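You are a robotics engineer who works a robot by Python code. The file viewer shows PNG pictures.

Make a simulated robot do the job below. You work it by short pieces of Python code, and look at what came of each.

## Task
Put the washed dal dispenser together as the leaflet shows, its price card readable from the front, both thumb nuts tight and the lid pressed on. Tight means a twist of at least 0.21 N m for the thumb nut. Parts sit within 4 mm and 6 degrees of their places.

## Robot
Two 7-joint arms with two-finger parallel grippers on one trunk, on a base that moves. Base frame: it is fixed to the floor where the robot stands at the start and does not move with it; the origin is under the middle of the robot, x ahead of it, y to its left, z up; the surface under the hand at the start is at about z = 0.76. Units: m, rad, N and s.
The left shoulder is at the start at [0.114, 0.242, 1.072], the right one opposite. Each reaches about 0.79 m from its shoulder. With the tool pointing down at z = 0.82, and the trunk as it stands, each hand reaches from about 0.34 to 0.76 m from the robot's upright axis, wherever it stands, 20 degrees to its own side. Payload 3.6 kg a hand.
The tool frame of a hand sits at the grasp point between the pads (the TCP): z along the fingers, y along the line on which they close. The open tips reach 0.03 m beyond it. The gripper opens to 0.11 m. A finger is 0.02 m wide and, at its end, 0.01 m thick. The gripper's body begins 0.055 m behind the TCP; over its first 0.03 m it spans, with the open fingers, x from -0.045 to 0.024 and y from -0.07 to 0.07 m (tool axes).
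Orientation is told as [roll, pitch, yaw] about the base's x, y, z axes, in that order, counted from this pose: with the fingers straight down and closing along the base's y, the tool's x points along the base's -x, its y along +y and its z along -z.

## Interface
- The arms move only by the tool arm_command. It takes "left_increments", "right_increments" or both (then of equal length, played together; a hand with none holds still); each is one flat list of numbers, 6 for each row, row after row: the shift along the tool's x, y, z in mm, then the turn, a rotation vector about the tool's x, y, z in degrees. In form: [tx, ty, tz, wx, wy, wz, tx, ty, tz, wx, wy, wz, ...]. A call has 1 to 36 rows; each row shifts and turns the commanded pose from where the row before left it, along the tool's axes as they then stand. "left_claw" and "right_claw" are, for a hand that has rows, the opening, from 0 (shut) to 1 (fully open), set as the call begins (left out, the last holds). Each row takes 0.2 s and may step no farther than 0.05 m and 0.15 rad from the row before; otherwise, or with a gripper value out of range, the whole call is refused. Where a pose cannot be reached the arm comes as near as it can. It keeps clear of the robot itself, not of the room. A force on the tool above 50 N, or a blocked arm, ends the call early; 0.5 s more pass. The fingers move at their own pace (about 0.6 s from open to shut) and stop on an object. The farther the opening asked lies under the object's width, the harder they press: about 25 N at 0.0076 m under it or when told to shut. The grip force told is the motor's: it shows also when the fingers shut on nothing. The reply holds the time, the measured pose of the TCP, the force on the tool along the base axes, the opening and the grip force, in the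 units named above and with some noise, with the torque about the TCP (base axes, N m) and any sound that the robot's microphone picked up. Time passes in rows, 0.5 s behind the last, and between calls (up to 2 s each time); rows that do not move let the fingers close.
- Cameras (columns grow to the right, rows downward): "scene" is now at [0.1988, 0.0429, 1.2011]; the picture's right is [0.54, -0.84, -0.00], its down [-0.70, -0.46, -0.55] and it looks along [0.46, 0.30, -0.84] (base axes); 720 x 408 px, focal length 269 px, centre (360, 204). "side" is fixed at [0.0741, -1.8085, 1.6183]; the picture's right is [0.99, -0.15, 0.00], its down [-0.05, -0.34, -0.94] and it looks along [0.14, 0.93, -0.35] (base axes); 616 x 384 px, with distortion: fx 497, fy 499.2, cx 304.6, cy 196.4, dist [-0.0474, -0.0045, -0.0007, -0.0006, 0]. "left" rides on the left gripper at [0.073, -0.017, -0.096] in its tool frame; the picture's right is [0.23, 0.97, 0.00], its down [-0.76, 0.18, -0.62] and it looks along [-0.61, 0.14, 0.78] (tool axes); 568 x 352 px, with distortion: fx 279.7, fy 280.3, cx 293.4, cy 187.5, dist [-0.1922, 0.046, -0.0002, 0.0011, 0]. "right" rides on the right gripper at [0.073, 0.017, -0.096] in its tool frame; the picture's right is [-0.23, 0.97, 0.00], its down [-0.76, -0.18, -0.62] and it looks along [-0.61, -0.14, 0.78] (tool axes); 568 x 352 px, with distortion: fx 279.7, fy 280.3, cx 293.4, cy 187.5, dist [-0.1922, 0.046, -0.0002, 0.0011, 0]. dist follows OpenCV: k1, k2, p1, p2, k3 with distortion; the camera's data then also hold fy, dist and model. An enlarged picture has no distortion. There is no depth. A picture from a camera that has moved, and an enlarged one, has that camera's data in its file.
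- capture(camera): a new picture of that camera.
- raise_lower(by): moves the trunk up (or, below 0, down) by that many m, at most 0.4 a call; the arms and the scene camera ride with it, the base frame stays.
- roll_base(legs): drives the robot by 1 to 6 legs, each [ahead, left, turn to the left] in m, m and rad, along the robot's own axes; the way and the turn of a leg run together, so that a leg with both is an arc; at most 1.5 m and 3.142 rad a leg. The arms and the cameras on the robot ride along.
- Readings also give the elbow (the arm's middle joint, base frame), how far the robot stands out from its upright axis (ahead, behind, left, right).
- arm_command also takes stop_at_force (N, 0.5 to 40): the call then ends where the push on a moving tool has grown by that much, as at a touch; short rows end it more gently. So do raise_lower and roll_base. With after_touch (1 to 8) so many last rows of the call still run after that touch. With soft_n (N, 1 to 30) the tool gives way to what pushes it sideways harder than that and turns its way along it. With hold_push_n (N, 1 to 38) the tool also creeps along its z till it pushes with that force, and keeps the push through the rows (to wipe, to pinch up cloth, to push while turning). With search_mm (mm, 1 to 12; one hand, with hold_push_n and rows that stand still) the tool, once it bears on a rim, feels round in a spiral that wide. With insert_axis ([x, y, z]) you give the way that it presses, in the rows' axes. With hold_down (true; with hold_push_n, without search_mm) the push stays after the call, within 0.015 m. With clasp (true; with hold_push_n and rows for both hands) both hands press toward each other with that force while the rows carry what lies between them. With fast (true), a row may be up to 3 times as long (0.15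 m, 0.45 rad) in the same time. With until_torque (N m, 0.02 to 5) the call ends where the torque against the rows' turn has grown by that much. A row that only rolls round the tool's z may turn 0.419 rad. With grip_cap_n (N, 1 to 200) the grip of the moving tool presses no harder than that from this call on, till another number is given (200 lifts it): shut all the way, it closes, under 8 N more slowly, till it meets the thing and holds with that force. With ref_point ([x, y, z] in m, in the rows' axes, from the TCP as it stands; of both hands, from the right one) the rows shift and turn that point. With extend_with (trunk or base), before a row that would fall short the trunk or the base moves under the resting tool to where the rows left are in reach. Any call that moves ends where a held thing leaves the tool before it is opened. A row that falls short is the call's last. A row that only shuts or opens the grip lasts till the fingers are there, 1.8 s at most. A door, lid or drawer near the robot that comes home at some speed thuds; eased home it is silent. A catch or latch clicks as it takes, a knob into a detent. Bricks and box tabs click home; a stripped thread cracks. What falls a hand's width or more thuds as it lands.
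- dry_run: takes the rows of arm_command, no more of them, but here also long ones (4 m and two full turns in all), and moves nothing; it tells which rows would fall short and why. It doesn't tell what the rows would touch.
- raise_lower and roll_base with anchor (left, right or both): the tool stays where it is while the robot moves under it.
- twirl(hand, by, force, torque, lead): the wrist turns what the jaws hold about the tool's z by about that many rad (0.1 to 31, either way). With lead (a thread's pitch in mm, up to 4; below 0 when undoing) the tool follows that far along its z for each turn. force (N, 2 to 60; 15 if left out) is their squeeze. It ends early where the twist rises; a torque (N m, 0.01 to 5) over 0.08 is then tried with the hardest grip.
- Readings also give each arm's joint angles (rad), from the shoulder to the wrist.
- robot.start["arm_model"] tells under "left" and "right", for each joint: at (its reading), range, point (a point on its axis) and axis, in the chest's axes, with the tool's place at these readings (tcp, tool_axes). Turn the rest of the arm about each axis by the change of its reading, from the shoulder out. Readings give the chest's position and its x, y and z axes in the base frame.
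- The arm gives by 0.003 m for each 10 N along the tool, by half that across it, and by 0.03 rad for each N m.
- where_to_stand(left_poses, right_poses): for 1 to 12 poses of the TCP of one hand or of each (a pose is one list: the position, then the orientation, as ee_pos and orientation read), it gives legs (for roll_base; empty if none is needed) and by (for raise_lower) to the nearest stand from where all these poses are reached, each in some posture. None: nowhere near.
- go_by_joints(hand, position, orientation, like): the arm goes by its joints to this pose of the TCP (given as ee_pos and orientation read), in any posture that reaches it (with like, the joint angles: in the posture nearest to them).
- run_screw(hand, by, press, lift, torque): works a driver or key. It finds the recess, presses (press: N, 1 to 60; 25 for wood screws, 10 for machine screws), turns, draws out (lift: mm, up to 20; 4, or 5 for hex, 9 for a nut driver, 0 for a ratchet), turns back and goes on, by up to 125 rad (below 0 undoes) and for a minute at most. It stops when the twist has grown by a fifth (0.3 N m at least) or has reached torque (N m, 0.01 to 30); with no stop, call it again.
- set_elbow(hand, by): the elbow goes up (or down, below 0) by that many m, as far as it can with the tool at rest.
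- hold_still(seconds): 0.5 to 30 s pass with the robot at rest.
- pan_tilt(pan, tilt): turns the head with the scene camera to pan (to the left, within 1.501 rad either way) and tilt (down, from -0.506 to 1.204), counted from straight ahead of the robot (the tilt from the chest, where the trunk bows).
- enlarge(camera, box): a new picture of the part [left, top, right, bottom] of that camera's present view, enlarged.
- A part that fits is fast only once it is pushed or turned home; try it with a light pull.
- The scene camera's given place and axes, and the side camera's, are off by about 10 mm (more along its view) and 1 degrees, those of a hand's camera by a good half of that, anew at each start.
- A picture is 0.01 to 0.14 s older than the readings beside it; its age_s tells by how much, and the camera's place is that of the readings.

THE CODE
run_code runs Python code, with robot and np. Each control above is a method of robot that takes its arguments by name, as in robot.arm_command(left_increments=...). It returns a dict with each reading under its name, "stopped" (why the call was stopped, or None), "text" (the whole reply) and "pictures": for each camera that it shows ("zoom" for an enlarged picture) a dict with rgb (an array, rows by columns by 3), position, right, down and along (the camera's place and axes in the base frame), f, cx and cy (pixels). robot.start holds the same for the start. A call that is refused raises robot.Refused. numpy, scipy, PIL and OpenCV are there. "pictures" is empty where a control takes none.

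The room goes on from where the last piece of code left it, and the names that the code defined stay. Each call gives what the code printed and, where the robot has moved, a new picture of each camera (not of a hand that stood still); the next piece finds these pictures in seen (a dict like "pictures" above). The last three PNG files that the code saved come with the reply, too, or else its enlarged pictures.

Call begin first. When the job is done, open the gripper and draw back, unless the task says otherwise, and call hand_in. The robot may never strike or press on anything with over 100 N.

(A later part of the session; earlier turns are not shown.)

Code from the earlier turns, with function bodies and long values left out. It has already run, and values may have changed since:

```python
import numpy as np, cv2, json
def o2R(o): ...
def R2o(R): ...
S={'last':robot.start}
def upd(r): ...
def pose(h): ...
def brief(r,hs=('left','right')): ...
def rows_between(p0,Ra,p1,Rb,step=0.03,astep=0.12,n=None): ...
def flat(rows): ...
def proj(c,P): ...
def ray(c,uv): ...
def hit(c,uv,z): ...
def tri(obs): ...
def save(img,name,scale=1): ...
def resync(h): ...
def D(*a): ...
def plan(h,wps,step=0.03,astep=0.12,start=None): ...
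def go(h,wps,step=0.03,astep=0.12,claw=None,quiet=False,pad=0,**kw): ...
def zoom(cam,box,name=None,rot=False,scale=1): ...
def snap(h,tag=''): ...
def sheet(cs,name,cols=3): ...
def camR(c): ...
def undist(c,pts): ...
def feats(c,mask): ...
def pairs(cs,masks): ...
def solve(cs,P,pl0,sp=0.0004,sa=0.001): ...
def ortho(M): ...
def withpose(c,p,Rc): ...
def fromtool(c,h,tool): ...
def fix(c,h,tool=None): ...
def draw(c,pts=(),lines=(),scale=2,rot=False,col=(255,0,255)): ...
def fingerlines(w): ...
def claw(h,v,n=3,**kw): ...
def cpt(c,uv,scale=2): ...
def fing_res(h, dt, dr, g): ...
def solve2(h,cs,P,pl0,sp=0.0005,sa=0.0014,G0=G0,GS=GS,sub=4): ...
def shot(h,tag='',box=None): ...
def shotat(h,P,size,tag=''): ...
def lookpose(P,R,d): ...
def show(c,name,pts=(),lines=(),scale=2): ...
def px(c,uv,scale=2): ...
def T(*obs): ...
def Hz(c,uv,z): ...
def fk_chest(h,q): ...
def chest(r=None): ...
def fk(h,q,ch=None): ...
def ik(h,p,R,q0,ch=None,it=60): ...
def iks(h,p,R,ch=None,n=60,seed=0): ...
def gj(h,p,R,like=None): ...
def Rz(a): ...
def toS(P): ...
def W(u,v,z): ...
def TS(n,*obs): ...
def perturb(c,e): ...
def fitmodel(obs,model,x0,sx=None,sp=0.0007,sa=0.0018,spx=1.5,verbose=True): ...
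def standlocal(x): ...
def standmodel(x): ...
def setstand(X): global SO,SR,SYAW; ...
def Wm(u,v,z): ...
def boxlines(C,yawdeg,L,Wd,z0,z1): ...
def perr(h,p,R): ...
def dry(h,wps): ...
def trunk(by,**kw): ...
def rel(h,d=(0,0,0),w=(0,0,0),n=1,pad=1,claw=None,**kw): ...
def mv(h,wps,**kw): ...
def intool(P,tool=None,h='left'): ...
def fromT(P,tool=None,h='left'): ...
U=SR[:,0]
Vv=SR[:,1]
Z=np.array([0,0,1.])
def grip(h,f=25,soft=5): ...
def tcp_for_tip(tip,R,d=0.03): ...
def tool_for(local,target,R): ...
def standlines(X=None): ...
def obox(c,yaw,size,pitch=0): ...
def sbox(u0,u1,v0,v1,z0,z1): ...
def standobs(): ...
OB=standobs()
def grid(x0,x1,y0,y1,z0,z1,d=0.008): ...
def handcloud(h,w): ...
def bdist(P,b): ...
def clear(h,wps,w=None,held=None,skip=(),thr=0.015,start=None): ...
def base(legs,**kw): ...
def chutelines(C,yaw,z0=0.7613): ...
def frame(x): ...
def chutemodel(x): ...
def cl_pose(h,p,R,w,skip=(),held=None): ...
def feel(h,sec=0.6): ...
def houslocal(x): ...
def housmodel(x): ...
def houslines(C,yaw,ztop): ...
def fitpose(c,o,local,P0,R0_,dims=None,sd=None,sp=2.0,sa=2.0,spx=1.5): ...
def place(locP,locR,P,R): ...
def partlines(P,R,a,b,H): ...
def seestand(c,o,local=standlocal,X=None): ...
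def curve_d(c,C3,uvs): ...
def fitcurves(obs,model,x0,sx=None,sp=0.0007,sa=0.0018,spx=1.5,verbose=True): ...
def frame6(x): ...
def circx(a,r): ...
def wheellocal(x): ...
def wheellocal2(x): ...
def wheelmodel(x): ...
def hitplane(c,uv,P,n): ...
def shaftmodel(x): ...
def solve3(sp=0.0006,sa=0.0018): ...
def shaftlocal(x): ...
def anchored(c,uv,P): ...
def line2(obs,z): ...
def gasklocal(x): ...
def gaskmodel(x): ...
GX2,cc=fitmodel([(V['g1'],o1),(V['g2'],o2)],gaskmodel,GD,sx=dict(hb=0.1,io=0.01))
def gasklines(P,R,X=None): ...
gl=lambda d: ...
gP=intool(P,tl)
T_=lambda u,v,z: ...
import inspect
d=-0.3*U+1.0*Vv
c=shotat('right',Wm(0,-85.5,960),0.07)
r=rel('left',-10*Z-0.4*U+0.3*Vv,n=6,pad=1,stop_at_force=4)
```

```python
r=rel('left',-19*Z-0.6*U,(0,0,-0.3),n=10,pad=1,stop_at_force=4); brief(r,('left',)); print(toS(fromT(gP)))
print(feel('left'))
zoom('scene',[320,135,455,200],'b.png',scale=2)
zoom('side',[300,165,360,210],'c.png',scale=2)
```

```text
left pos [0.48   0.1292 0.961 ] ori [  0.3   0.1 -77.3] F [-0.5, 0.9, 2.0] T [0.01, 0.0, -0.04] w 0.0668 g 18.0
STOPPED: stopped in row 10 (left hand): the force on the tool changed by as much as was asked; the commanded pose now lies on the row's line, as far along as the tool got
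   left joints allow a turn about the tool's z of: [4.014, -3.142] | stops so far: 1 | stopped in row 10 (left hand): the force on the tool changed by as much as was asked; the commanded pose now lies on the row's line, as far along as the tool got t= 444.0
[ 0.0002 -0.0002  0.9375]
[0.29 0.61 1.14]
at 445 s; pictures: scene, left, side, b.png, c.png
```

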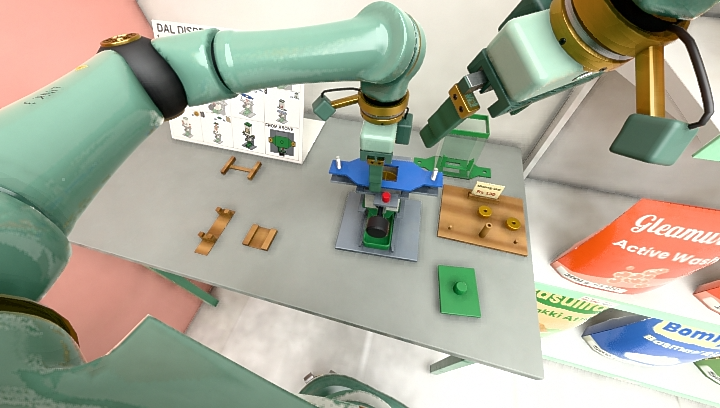

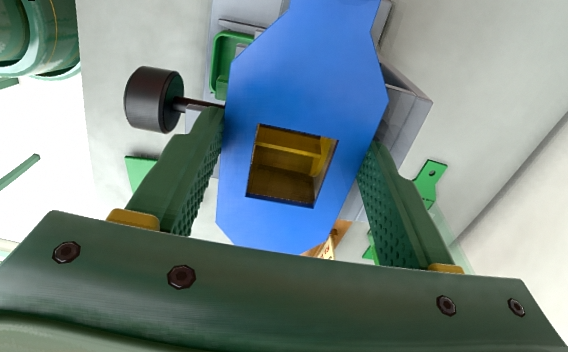

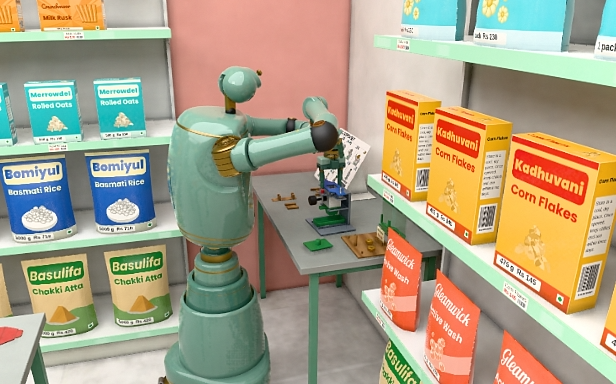

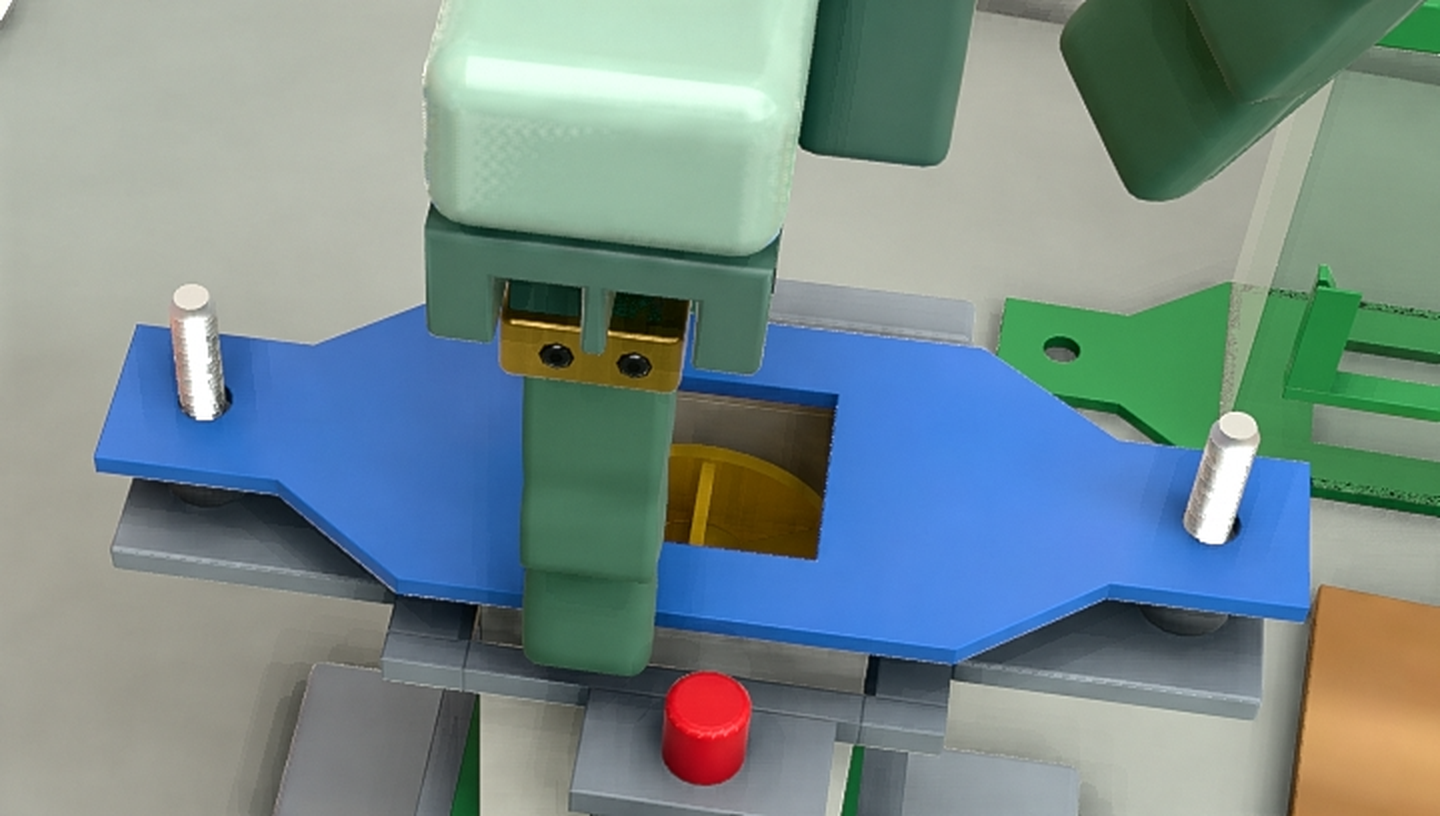

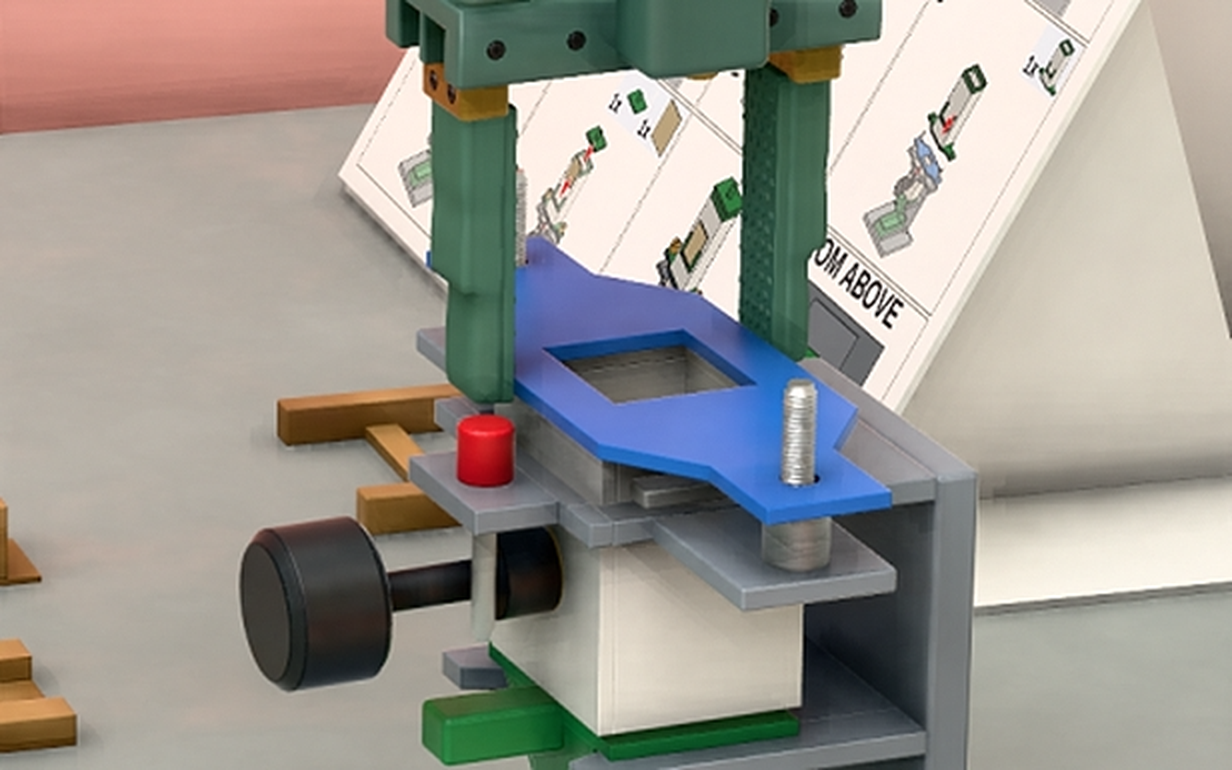

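```python
r=claw('left',0.69,n=3); brief(r,('left',))
r=rel('left',60*Z,n=5,pad=1,stop_at_force=5); brief(r,('left',))
r=rel('left',50*Z,n=3,pad=1,claw=1.0); brief(r,('left',))
zoom('scene',[320,135,455,200],'b.png',scale=2)
zoom('side',[300,165,360,210],'c.png',scale=2)
```

```text
left pos [0.4796 0.1288 0.9605] ori [  0.3   0.1 -77.3] F [-0.9, -0.1, 0.2] T [0.02, 0.02, -0.02] w 0.076 g 0.1
   left joints allow a turn about the tool's z of: [4.014, -3.142] | stops so far: 1 t= 445.3
left pos [0.481  0.1285 1.0174] ori [  0.3   0.1 -77.3] F [0.0, 0.1, 0.3] T [-0.02, 0.02, 0.02] w 0.076 g 0.1
   left joints allow a turn about the tool's z of: [4.014, -3.142] | stops so far: 1 t= 448.3
left pos [0.4791 0.1292 1.0681] ori [  0.3   0.3 -77.3] F [-0.1, -0.3, -0.3] T [0.04, 0.04, -0.02] w 0.1101 g 0.0
   left joints allow a turn about the tool's z of: [4.014, -3.142] | stops so far: 1 t= 449.4
at 449 s; pictures: scene, left, side, b.png, c.png
```

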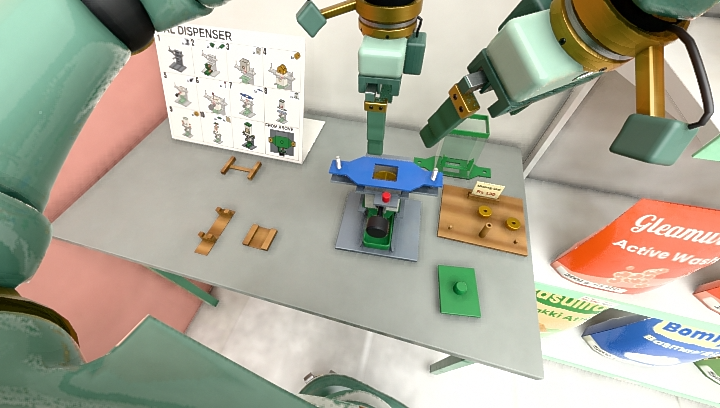

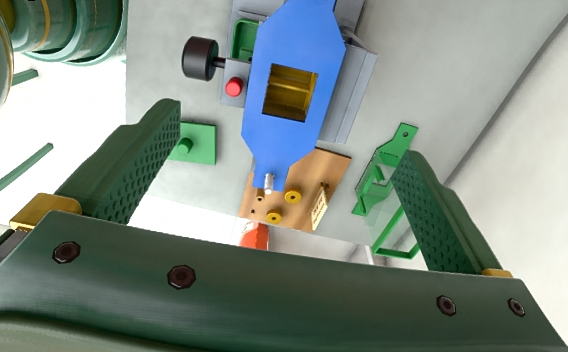

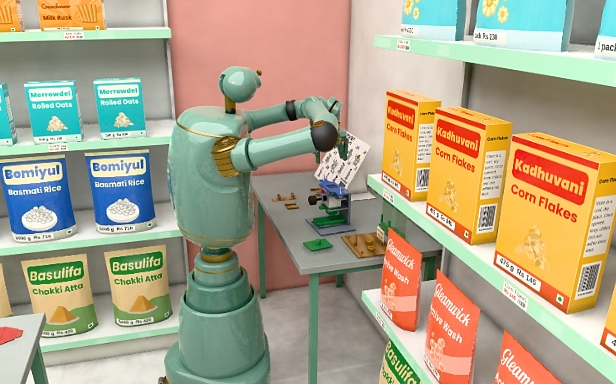

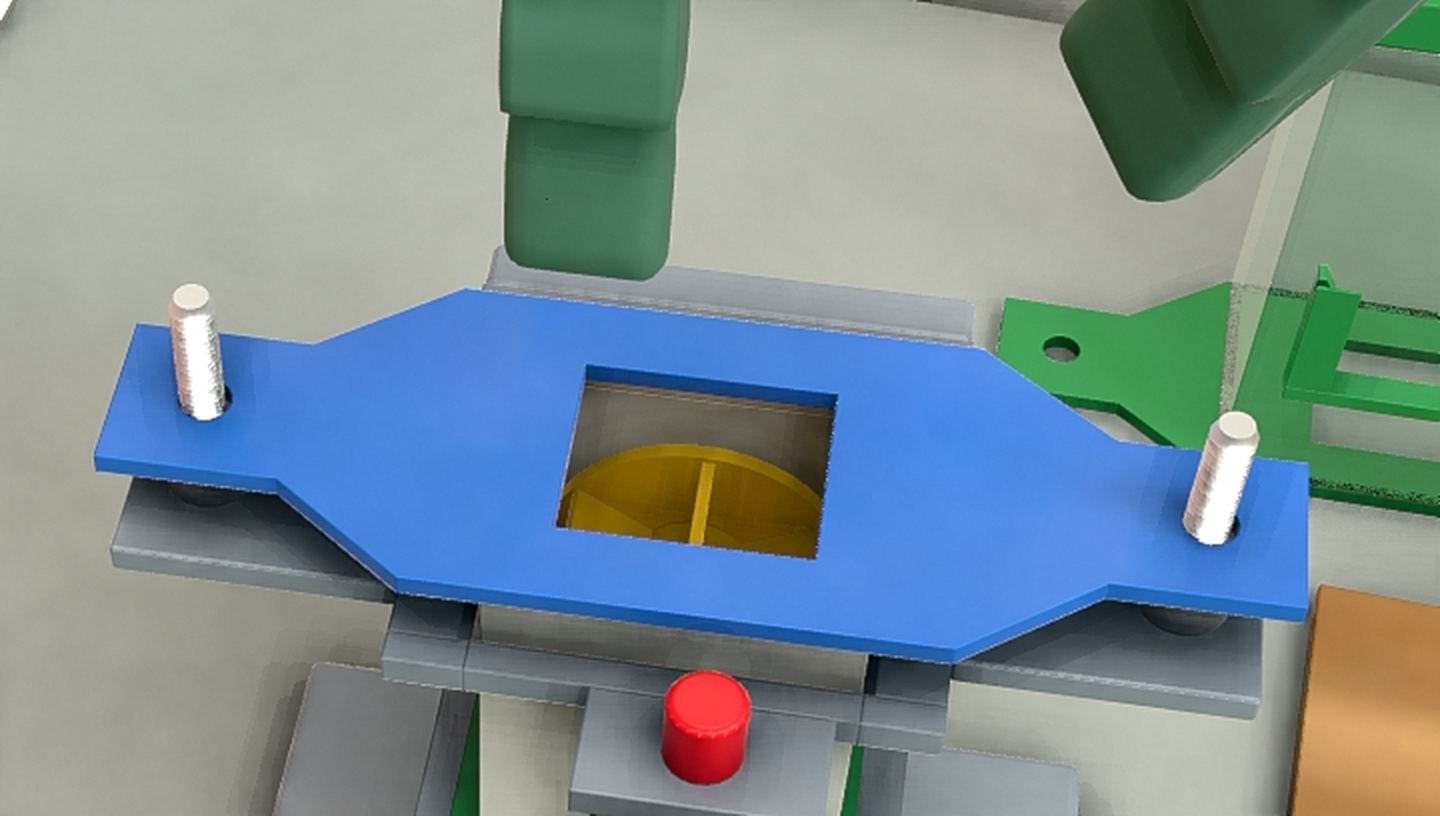

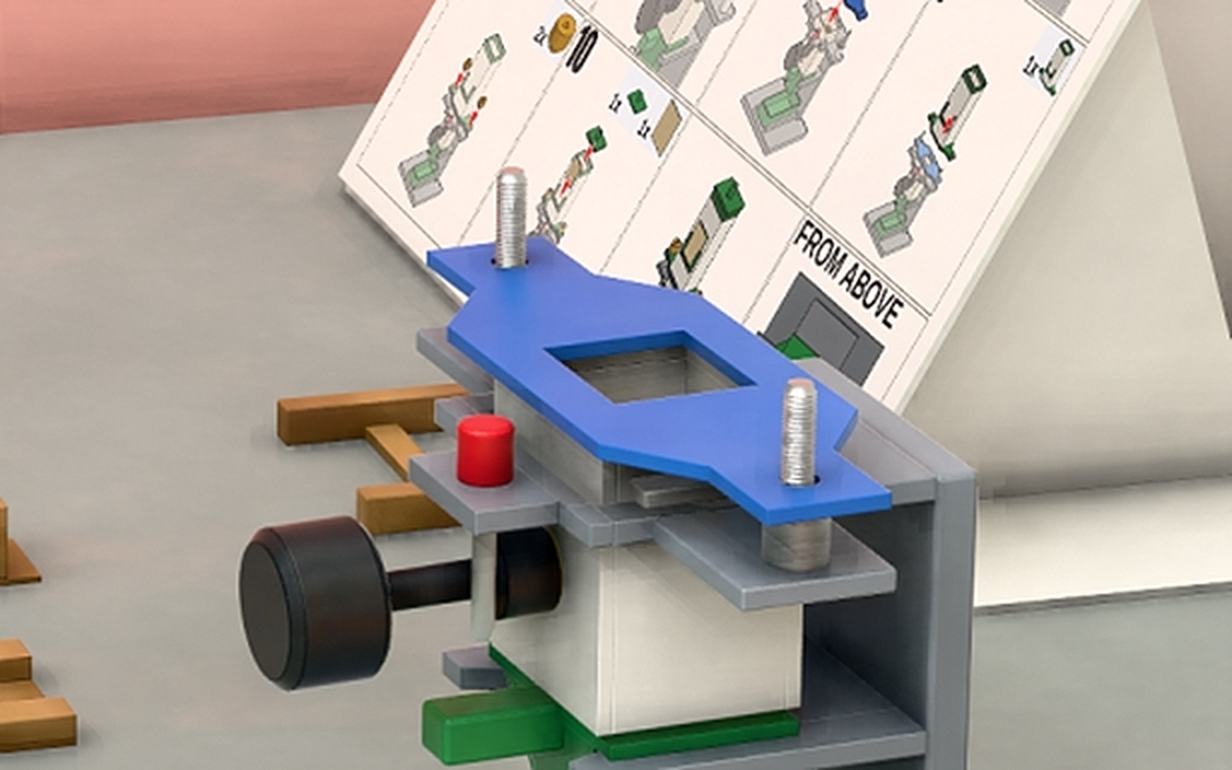

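```python
OB['gasket']=sbox(-33.5,33.5,-101,101,932,936.5)
wp=[((0.44,0.28,1.09),D(0,0,-40))]
print(dry('left',wp)); clear('left',wp)
r=mv('left',wp,fine=0)
HC=np.array([0.715,-0.005,0.825])
h1=shotat('right',HC,0.26); show(h1,'a.png')
```

```text
every row is in reach
True
close: {}
left pos [0.4431 0.2825 1.0908] ori [ -0.1  -0.1 -40.5] F [1.6, 0.1, -0.4] T [0.03, 0.02, -0.01] w 0.1101 g 0.1
   left joints allow a turn about the tool's z of: [4.538, -2.443] | stops so far: 1 t= 451.3
   err [3.1 2.5 0.8] [-0.16 -0.01 -0.45] q [1.979, 1.031, -1.545, 1.946, 2.545, -2.173, 0.993]
at 451 s; pictures: scene, left, side, a.png
```

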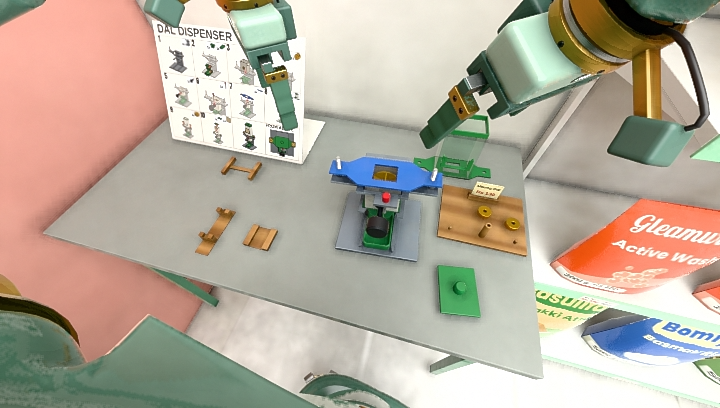

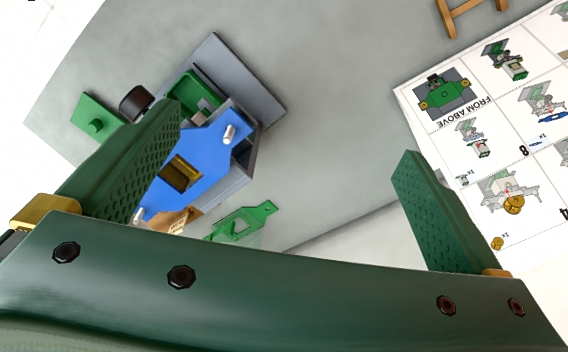

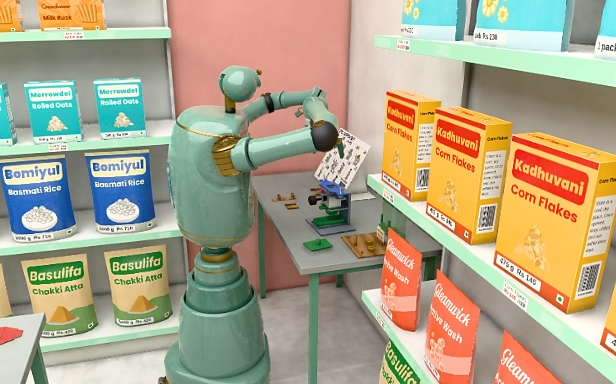

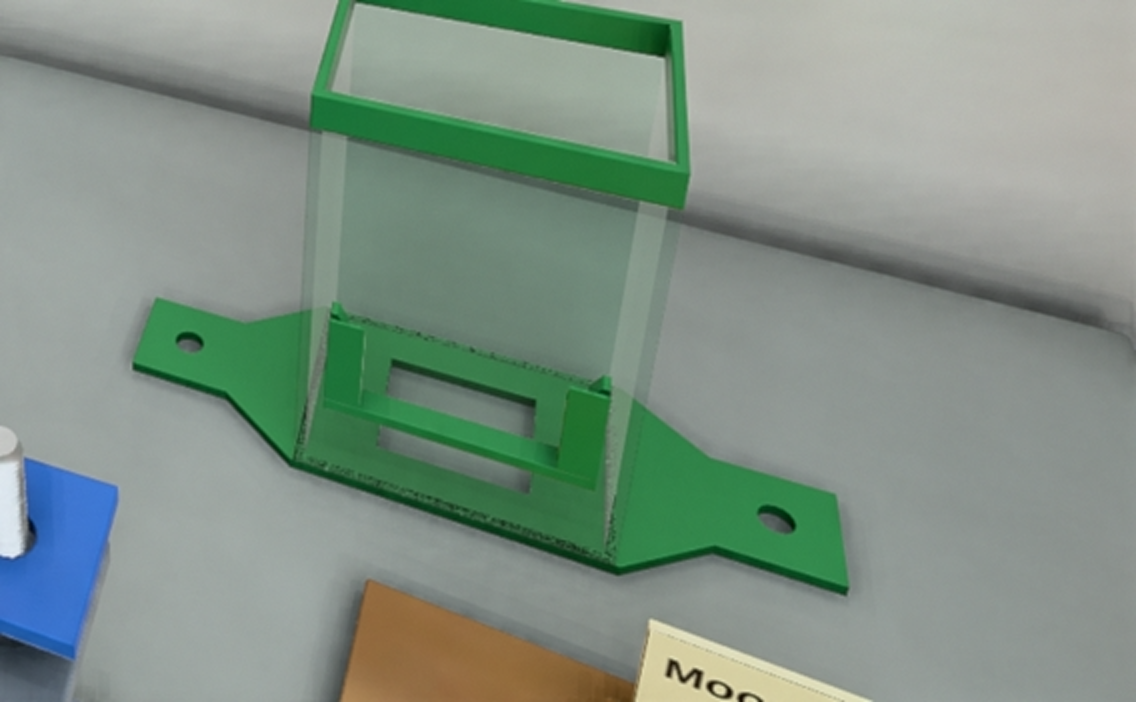

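```python
wp=[((0.53,0.03,1.08),D(0,-40,0))]
print(dry('right',wp)); m=clear('right',wp)
if m>0.015:
    r=mv('right',wp,fine=0)
    h2=shotat('right',HC,0.30); show(h2,'a.png')
wp=[((0.55,-0.08,1.02),D(0,-42,35))]
print(dry('right',wp)); m=clear('right',wp)
if m>0.015:
    r=mv('right',wp,fine=0)
    h3=shotat('right',HC,0.30); show(h3,'b.png')
```

```text
every row is in reach
True
close: {}
right pos [0.5311 0.0303 1.0799] ori [ -0.2 -40.1   0.1] F [-0.6, 0.6, 0.5] T [0.05, 0.01, -0.04] w 0.1098 g 0.2
   right joints allow a turn about the tool's z of: [0.873, -5.061] | stops so far: 1 t= 453.3
   err [ 1.1  0.3 -0.1] [-0.18 -0.11 -0.09] q [2.084, 0.115, -1.799, 1.719, 1.681, -1.642, 2.175]
every row is in reach
True
close: {}
right pos [ 0.5494 -0.0789  1.0208] ori [  0.2 -42.1  35. ] F [-0.5, -0.2, 0.0] T [0.0, -0.02, -0.04] w 0.1098 g 0.0
   right joints allow a turn about the tool's z of: [1.92, -4.712] | stops so far: 1 t= 455.1
   err [-0.6  1.1  0.8] [0.14 0.03 0.12] q [1.819, 0.677, -1.73, 1.951, 1.344, -1.058, 1.157]
at 455 s; pictures: scene, right, side, a.png, b.png
```

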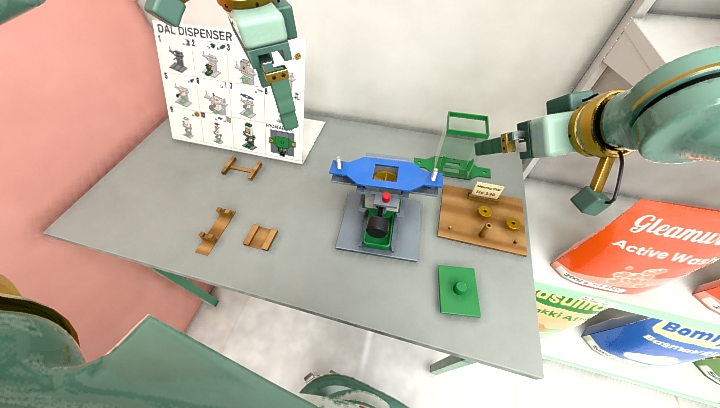

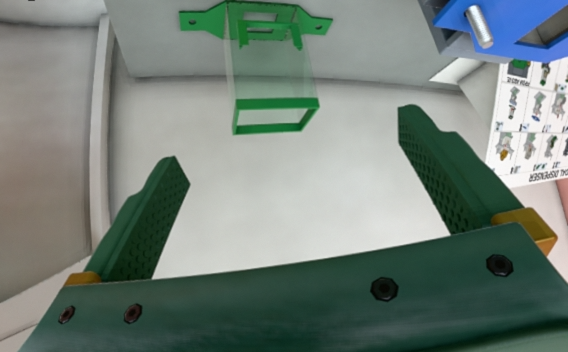

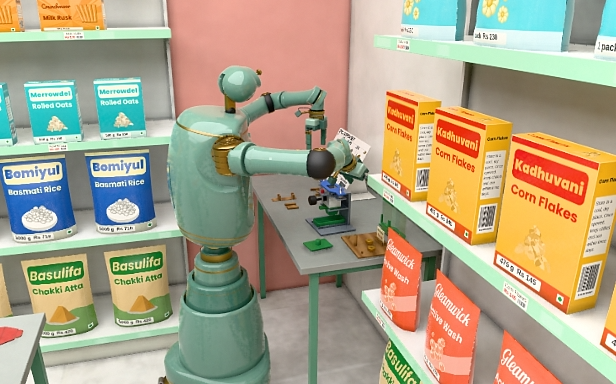

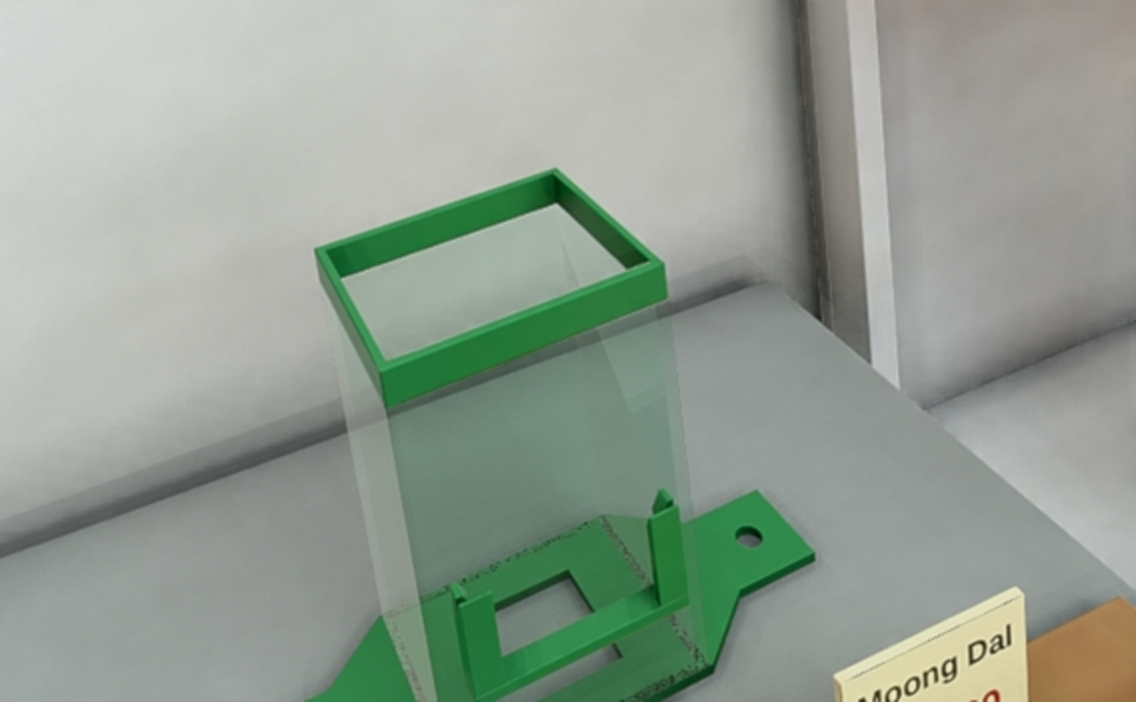

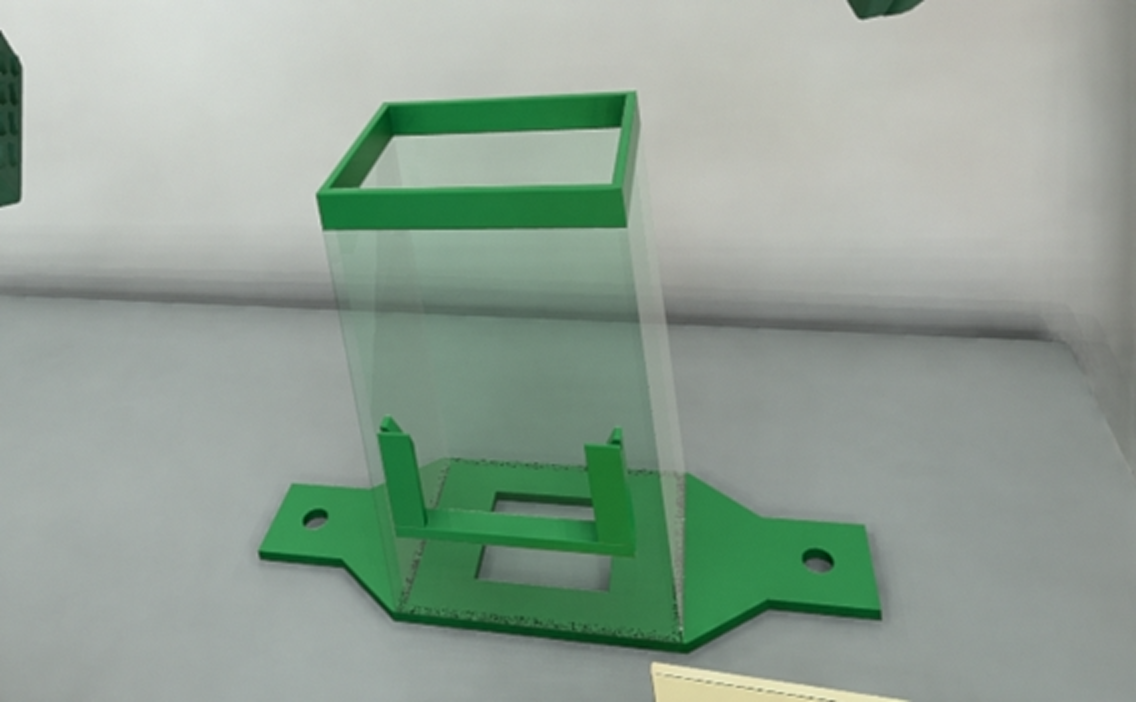

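```python
o1={'tFL':(312,94),'tFR':(690,174),'tBR':(682,21),'hL':(189,342),'hR':(776,518),'fLF':(133,364),'fLB':(156,298),'fRF':(849,587),'fRB':(836,494),'rFL':(311,127),'rFR':(685,208)}
o2={'tFL':(381,374),'tFR':(665,263),'tBR':(557,168),'tBL':(315,249),'hR':(749,536),'fRB':(756,490),'fRF':(815,554),'rFL':(386,407),'rFR':(667,298)}
o3={'tFL':(317,194),'tFR':(623,190),'tBR':(636,91),'tBL':(385,103),'hL':(315,517),'hR':(818,560),'fLF':(259,551),'fLB':(292,484),'fRF':(881,610),'fRB':(864,525),'rFL':(323,230),'rFR':(626,227)}
def hoplocal(p):
    a,b,H,hz=p['a'],p['b'],p['H'],p['rim']
    return {'tFL':(-a,b,H),'tFR':(-a,-b,H),'tBL':(a,b,H),'tBR':(a,-b,H),'rFL':(-a,b,H-hz),'rFR':(-a,-b,H-hz),'hL':(0,p['hv'],0),'hR':(0,-p['hv'],0),
            'fLF':(-p['ew'],p['el'],0),'fLB':(p['ew'],p['el'],0),'fRF':(-p['ew'],-p['el'],0),'fRB':(p['ew'],-p['el'],0)}
def hopmodel(p):
    R=Rz(p['yaw']); c=np.array([p['x'],p['y'],p['z']])
    return {k:(c+R@np.array(v,float))/1000 for k,v in hoplocal(p).items()}
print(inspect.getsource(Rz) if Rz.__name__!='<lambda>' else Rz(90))
HP,cams=fitmodel([(h1,o1),(h2,o2),(h3,o3)],hopmodel,dict(x=715,y=-5,z=764,yaw=9,a=33,b=45,H=135,rim=12,hv=85.5,ew=15,el=101),sx={'hv':0.3})
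```

```text
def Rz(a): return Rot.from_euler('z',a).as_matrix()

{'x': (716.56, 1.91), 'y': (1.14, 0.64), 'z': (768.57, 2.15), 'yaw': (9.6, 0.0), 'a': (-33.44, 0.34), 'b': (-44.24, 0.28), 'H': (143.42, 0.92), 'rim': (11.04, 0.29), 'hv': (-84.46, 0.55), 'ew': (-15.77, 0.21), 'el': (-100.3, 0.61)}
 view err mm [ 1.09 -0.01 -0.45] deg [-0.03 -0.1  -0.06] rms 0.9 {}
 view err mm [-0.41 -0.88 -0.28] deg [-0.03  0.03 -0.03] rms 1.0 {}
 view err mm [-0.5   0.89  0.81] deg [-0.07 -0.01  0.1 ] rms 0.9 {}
at 455 s; pictures: none, as the robot has not moved
```

```python
def hopmodel(p):
    R=Rz(np.radians(p['yaw'])); c=np.array([p['x'],p['y'],p['z']])
    return {k:(c+R@np.array(v,float))/1000 for k,v in hoplocal(p).items()}
HP,cams=fitmodel([(h1,o1),(h2,o2),(h3,o3)],hopmodel,dict(x=715,y=-5,z=764.5,yaw=9,a=33,b=45,H=135,rim=12,hv=85.5,ew=15,el=101),sx={'hv':0.3,'z':1.0})
c1,c2,c3=cams
# card holder points
Rh=Rz(np.radians(HP['yaw'])); ch=np.array([HP['x'],HP['y'],HP['z']])/1000
toH=lambda P:np.round((np.array(P)-ch)@Rh*1000,1)
for n,obs in {'postL top outer':[(c1,(331,318)),(c2,(461,604)),(c3,(380,433))],'postL top inner':[(c1,(362,325)),(c2,(490,592)),(c3,(410,434))],
 'postR top outer':[(c1,(609,395)),(c2,(677,507)),(c3,(620,447))],'postR top inner':[(c1,(569,387)),(c2,(648,519)),(c3,(585,445))],
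 'botL':[(c1,(324,406)),(c3,(397,536))],'botR':[(c1,(596,490)),(c2,(688,606)),(c3,(635,556))],'earL':[(c1,(334,302)),(c2,(455,583)),(c3,(385,416))],'earR':[(c1,(606,377)),(c2,(663,488)),(c3,(618,428))]}.items():
    print(n,toH(T(*obs)))
cc=shotat('right',ch+Rh@np.array([-0.036,0,0.045]),0.11); show(cc,'a.png')
```

```text
{'x': (720.13, 0.96), 'y': (1.68, 0.52), 'z': (764.51, 0.79), 'yaw': (9.95, 0.11), 'a': (33.89, 0.27), 'b': (44.73, 0.15), 'H': (145.18, 0.41), 'rim': (11.13, 0.29), 'hv': (85.68, 0.23), 'ew': (15.95, 0.19), 'el': (101.48, 0.28)}
 view err mm [ 0.7  -0.06  0.03] deg [-0.05 -0.09 -0.08] rms 0.7 {}
 view err mm [-0.37 -0.07 -0.28] deg [-0.    0.03  0.01] rms 0.9 {}
 view err mm [-0.28  0.13  0.25] deg [-0.11  0.    0.07] rms 0.8 {}
postL top outer [[ -41.2   35.3   71.8]
 [-478.   285.2 -564.5]]
postL top inner [[ -40.4   26.5   71.2]
 [ 164.8  477.  -364.5]]
postR top outer [[ -40.7  -35.5   71. ]
 [-165.3  331.9 -564.5]]
postR top inner [[ -40.5  -25.8   70.6]
 [-495.3  186.7 -764.5]]
Traceback (most recent call last):
  File "code120", line 12, in <module>
    print(n,toH(T(*obs)))
            ~~~^^^^^^^^^
  File "code120", line 8, in <lambda>
    toH=lambda P:np.round((np.array(P)-ch)@Rh*1000,1)
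                           ~~~~~~~~^^^
ValueError: setting an array element with a sequence. The requested array has an inhomogeneous shape after 1 dimensions. The detected shape was (2,) + inhomogeneous part.
at 455 s; pictures: none, as the robot has not moved
```

```python
for n,obs in {'botL':[(c1,(324,406)),(c3,(397,536))],'botR':[(c1,(596,490)),(c2,(688,606)),(c3,(635,556))],'earL':[(c1,(334,302)),(c2,(455,583)),(c3,(385,416))],'earR':[(c1,(606,377)),(c2,(663,488)),(c3,(618,428))],
  'floorL':[(c1,(363,405)),(c2,(501,674)),(c3,(427,526))],'floorR':[(c1,(559,463)),(c2,(659,603)),(c3,(598,541))]}.items():
    P,e=T(*obs); print(n,toH(P),e)
cc=shotat('right',ch+Rh@np.array([-0.036,0,0.06]),0.11); show(cc,'a.png')
```

```text
botL [-41.4  35.9  36. ] [0.0, 0.0]
botR [-40.8 -35.7  35.2] [0.4, 0.3, 0.2]
earL [-36.5  35.   73.9] [0.5, 0.5, 0.3]
earR [-35.1 -34.7  72.6] [0.4, 0.5, 0.2]
floorL [-38.9  25.9  39. ] [0.7, 1.0, 0.9]
floorR [-40.8 -26.   40.5] [0.6, 0.2, 0.8]
at 455 s; pictures: a.png
```

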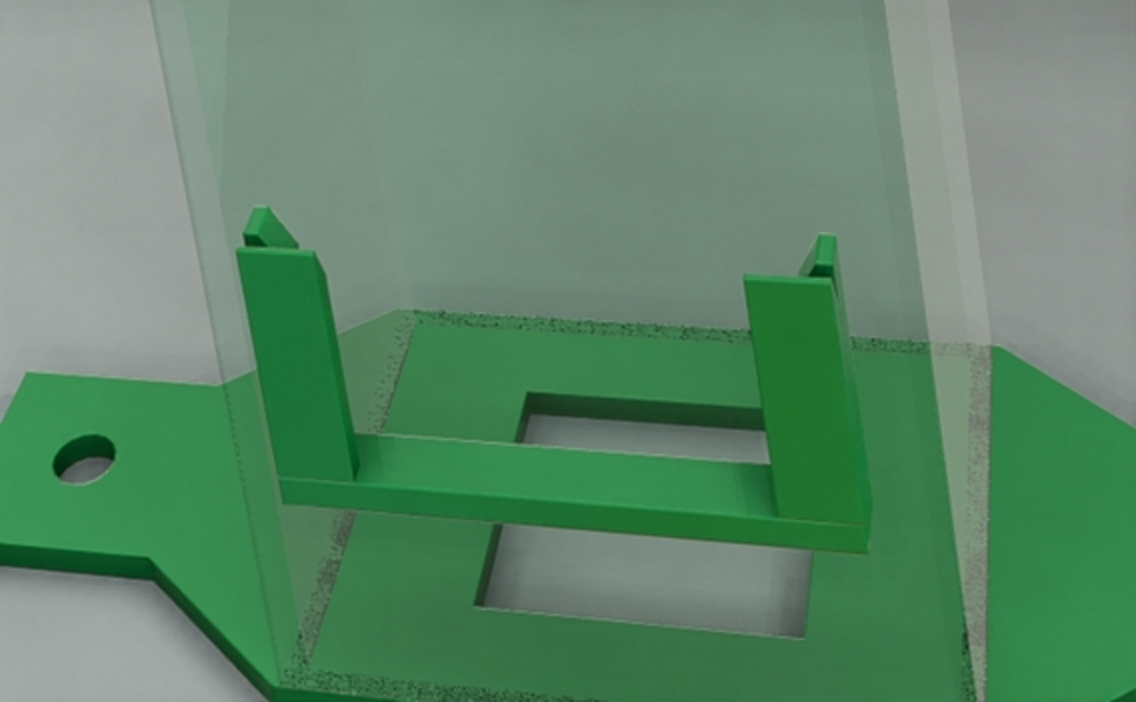

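```python
OB['hopper']=obox(ch+np.array([0,0,0.0725]),HP['yaw'],(0.068,0.09,0.145)) 
print(OB['wallB'],OB['shelf'])
L=S['last']; print({k:v for k,v in L.items() if k not in('pictures','text')})
for tilt in (0,12,20):
    Rg=D(0,-tilt,HP['yaw']); pg=ch+np.array([0,0,0.135])
    Rp=D(0,-tilt,SYAW if SYAW>1 else np.degrees(SYAW))
    for h in ('left','right'):
        ps=[list(pg)+list(R2o(Rg)),list(pg+[0,0,0.05])+list(R2o(Rg))]
        r=robot.where_to_stand(**{h+'_poses':ps}); print(tilt,h,r['text'][:200])
```

```text
(array([0.85, 0.3 , 1.  ]), array([[ 0.9914, -0.1305,  0.    ],
       [ 0.1305,  0.9914,  0.    ],
       [ 0.    ,  0.    ,  1.    ]]), array([0.05, 1.5 , 1.  ])) (array([ 0.745, -0.72 ,  1.3  ]), array([[ 0.9914, -0.1305,  0.    ],
       [ 0.1305,  0.9914,  0.    ],
       [ 0.    ,  0.    ,  1.    ]]), array([0.15 , 0.5  , 0.235]))
{'stopped': None, 'time_s': 455.1, 'left_ee_pos': [0.4429, 0.2829, 1.0906], 'left_orientation': [-0.002, -0.002, -0.706], 'left_force': [0.1, 0.1, -0.1], 'left_torque': [-0.02, 0.01, 0.02], 'left_grip_width': 0.1101, 'left_grasp_force': 0.0, 'left_joint angles': [1.979, 1.031, -1.545, 1.946, 2.545, -2.173, 0.993], 'left_elbow': [0.2503, 0.4912, 1.2266], 'right_ee_pos': [0.5494, -0.0789, 1.0208], 'right_orientation': [0.003, -0.734, 0.611], 'right_force': [-0.5, -0.2, 0.0], 'right_torque': [0.0, -0.02, -0.04], 'right_grip_width': 0.1098, 'right_grasp_force': 0.0, 'right_joint angles': [1.819, 0.677, -1.73, 1.951, 1.344, -1.058, 1.157], 'right_elbow': [0.3306, -0.4173, 1.1964], "right joints allow a turn about the tool's z of": [1.92, -4.712], 'trunk travel left (down, up)': [-0.291, 0.472], 'robot x, y, heading': [-0.0072, -0.0001, -0.002], 'stands out': [0.613, 0.285, 0.561, 0.48], 'chest position': [0.052, 0.0002, 1.1783],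 'chest axes': [[0.988, -0.0022, -0.1543], [0.0021, 1.0, -0.0004], [0.1543, 0.0001, 0.988]], 'head pan, tilt': [0.4, 0.948], 'stops so far': 1, 'bad': np.False_}
0 left legs: [[0.075, -0.075, 0.0], [0.0, 0.0, -0.524]]
by: 0.0
0 right legs: [[0.15, 0.075, 0.0], [0.0, 0.0, 0.262]]
by: 0.0
12 left legs: [[0.075, -0.075, 0.0], [0.0, 0.0, -0.262]]
by: -0.1
12 right legs: [[0.15, 0.15, 0.0]]
by: 0.0
20 left legs: [[0.075, -0.075, 0.0], [0.0, 0.0, -0.262]]
by: 0.0
20 right legs: [[0.15, 0.075, 0.0]]
by: 0.0
at 455 s; pictures: scene, side
```

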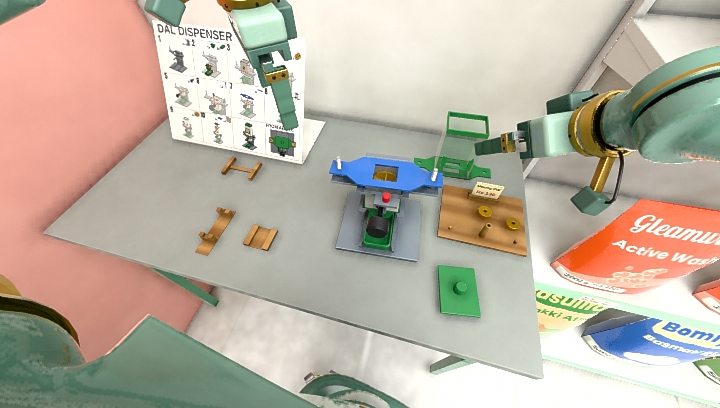

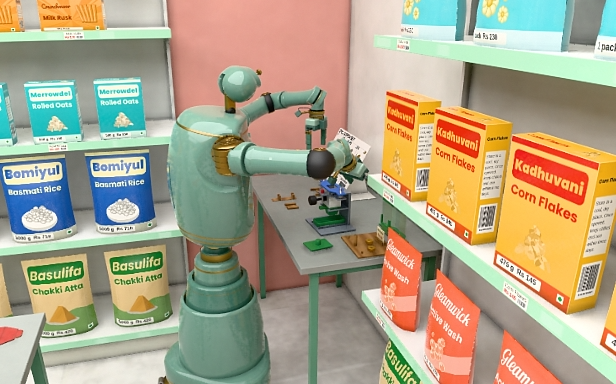

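```python
sc=robot.capture(camera='scene')['pictures']['scene']
def rayp(c,u,v,z):
    d=np.array(c['along'])+np.array(c['right'])*(u-c['cx'])/c['f']+np.array(c['down'])*(v-c['cy'])/c['f']; p=np.array(c['position']); return p+d*(z-p[2])/d[2]
print('leg foot',rayp(sc,433,370,0),rayp(sc,430,366,0),'table corner',rayp(sc,542,377,0.76),rayp(sc,45,234,0.76),'base rim',rayp(sc,350,374,0.25))
sd=robot.capture(camera='side')['pictures']['side']
print(rayp(sd,312,380,0))
```

```text
leg foot [ 0.3548 -0.2132  0.    ] [ 0.364  -0.1982  0.    ] table corner [ 0.3004 -0.2472  0.76  ] [0.154  0.8283 0.76  ] base rim [0.198  0.0862 0.25  ]
[0.394  0.0602 0.    ]
at 455 s; pictures: none, as the robot has not moved
```

```python
cp,cR=chest(); b0=np.array(S['last']['robot x, y, heading'])
def chest_at(x,y,hd,dz=0):
    Q=Rz(np.radians(hd)-b0[2]); return Q@(cp-np.r_[b0[:2],0])+np.array([x,y,dz]),Q@cR
for tilt in (0,10,15):
  Rg=D(0,-tilt,HP['yaw']); pg=ch+np.array([0,0,0.135])
  for bx,by,hd,dz in [(0,0,-20,0),(0.04,0,-20,0),(0.04,-0.04,-20,0),(0.04,-0.04,-30,0),(0.06,-0.04,-30,0)]:
    c_=chest_at(bx,by,hd,dz); out=[]
    for p in (pg,pg+[0,0,0.06]):
        P,Q,pts,axs=fk('left',S['last']['left_joint angles'],c_)
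        P0,Q0,pts0,_=fk('left',S['last']['left_joint angles'])
        wl=(pts0[5]-P0)@Q0; w=p+Rg@wl
        out.append(round(float(np.linalg.norm(w-pts[1])),3))
    print(tilt,bx,by,hd,out)
print(wl,pts0)
```

```text
0 0 0 -20 [0.604, 0.598]
0 0.04 0 -20 [0.567, 0.561]
0 0.04 -0.04 -20 [0.554, 0.548]
0 0.04 -0.04 -30 [0.515, 0.508]
0 0.06 -0.04 -30 [0.496, 0.489]
10 0 0 -20 [0.576, 0.57]
10 0.04 0 -20 [0.539, 0.533]
10 0.04 -0.04 -20 [0.526, 0.519]
10 0.04 -0.04 -30 [0.486, 0.479]
10 0.06 -0.04 -30 [0.467, 0.46]
15 0 0 -20 [0.563, 0.556]
15 0.04 0 -20 [0.527, 0.52]
15 0.04 -0.04 -20 [0.512, 0.505]
15 0.04 -0.04 -30 [0.473, 0.465]
15 0.06 -0.04 -30 [0.454, 0.446]
[ 0.   -0.   -0.19] [[0.0715 0.1738 1.1753]
 [0.0717 0.2418 1.1754]
 [0.1184 0.3219 1.1874]
 [0.2513 0.4941 1.2226]
 [0.3273 0.4387 1.245 ]
 [0.4414 0.2833 1.2795]
 [0.4414 0.2832 1.2244]]
at 455 s; pictures: none, as the robot has not moved
```

```python
wp=[((0.43,-0.10,1.08),D(0,-20,35))]
print(dry('right',wp)); m=clear('right',wp); r=mv('right',wp,fine=0)
wp=[((0.45,0.28,1.09),D(0,0,25))]
print(dry('left',wp)); m=clear('left',wp); r=mv('left',wp,fine=0)
r=base([[0.045,0,0],[0,0,np.radians(-22)]])
r=upd(robot.pan_tilt(pan=0.6,tilt=0.85))
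Rg=D(0,0,HP['yaw']); 
wp=[(ch+np.array([0,0,0.145+0.075]),Rg)]
print(dry('left',wp)); m=clear('left',wp,thr=0.04)
```

```text
every row is in reach
True
close: {}
right pos [ 0.4305 -0.1016  1.0796] ori [ -0.2 -20.1  35.1] F [0.1, -0.6, -0.2] T [0.03, 0.0, 0.02] w 0.1098 g 0.1
   right joints allow a turn about the tool's z of: [2.269, -5.061] | stops so far: 1 t= 456.6
   err [ 0.5 -1.6 -0.4] [-0.07 -0.18  0.01] q [2.164, 0.688, -1.766, 2.173, 2.046, -1.454, 1.3]
every row is in reach
True
close: {}
left pos [0.4467 0.2797 1.0903] ori [ 0.2 -0.1 25.2] F [0.0, 0.5, 0.1] T [-0.02, -0.03, 0.02] w 0.1101 g 0.0
   left joints allow a turn about the tool's z of: [5.585, -1.396] | stops so far: 1 t= 459.2
   err [-3.3 -0.3  0.3] [0.23 0.05 0.21] q [2.171, 1.0, -1.792, 1.925, 2.51, -2.007, 2.012]
left pos [0.5621 0.0969 1.0893] ori [ 0.2 -0.1  3.6] F [0.0, -0.7, 0.0] T [0.01, -0.01, 0.02] w 0.1101 g 0.1
right pos [ 0.4058 -0.2525  1.0797] ori [ -0.2 -20.2  13.7] F [0.3, 0.4, 0.1] T [-0.01, -0.02, -0.01] w 0.1098 g 0.1
   stops so far: 1 t= 461.6
[0.0373, -0.0044, -0.376] [0.505, 0.312, 0.56, 0.483]
every row is in reach
True
close: {}
at 463 s; pictures: scene, right, left, side
```

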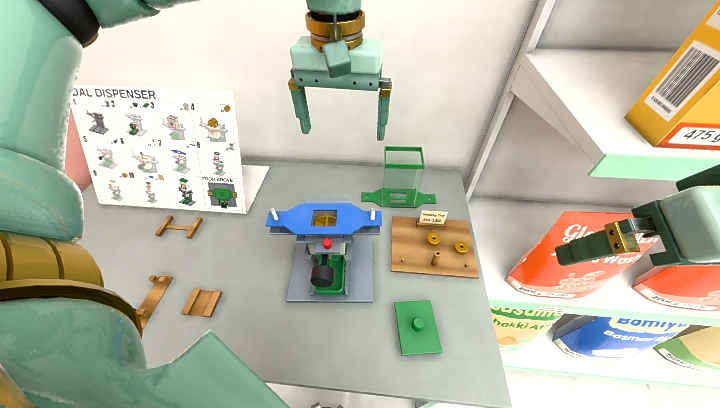

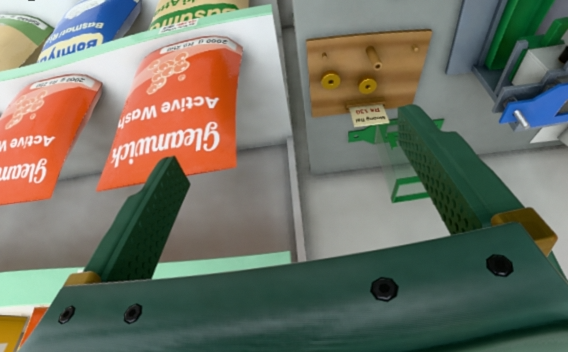

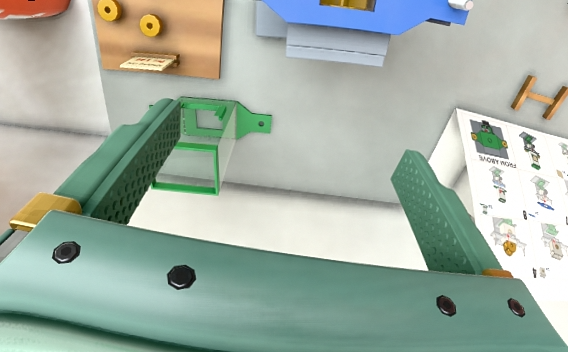

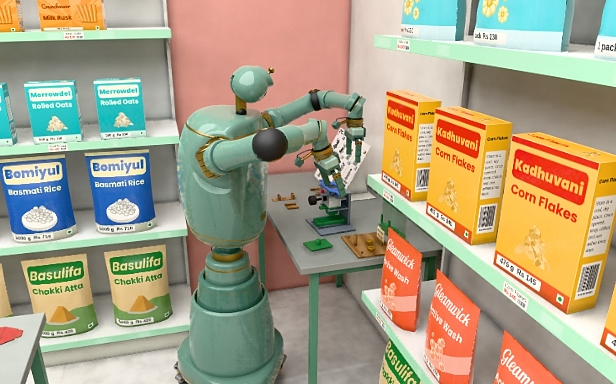

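```python
print(Hz(h1,(700,224),0.76),Hz(h3,(700,325),0.76),Hz(h3,(200,305),0.76))
wp=[(np.r_[ch[:2],1.04],Rg),(ch+np.array([0,0,0.145+0.06]),Rg)]
print(dry('left',wp)); m=clear('left',wp,thr=0.03)
r=mv('left',wp,fine=1,stop_at_force=None) if False else mv('left',wp,fine=1)
def hoplines(P,R):
    p=HP; a,b,H=p['a'],p['b'],p['H']; f=lambda L:[P+R@np.array(q)/1000 for q in L]
    out=[f([(-a,b,H),(-a,-b,H),(a,-b,H),(a,b,H),(-a,b,H)])]
    for s in(1,-1):
        out.append(f([(-16,s*70,0),(-16,s*101.5,0),(16,s*101.5,0),(16,s*70,0)]))
        out.append(f([(4.75*np.cos(t),s*85.5+4.75*np.sin(t),0) for t in np.linspace(0,2*np.pi,17)]))
    return out
c=shot('left'); show(c,'a.png',lines=hoplines(ch,Rh)); h4=c
```

```text
[ 0.8576 -0.0457  0.76  ] [ 0.8547 -0.025   0.76  ] [0.8206 0.2283 0.76  ]
every row is in reach
True
close: {}
left pos [0.7204 0.0017 0.9703] ori [-0.1 -0.2 10. ] F [-0.5, -0.5, 0.1] T [0.01, 0.03, 0.0] w 0.1101 g 0.1
   left joints allow a turn about the tool's z of: [4.712, -1.745] | stops so far: 1 t= 465.7
   err [0.3 0.  0.8] [-0.03 -0.18  0.08] q [1.763, 0.483, -1.719, 0.983, 2.225, -1.784, 1.597]
at 466 s; pictures: scene, left, side, a.png
```

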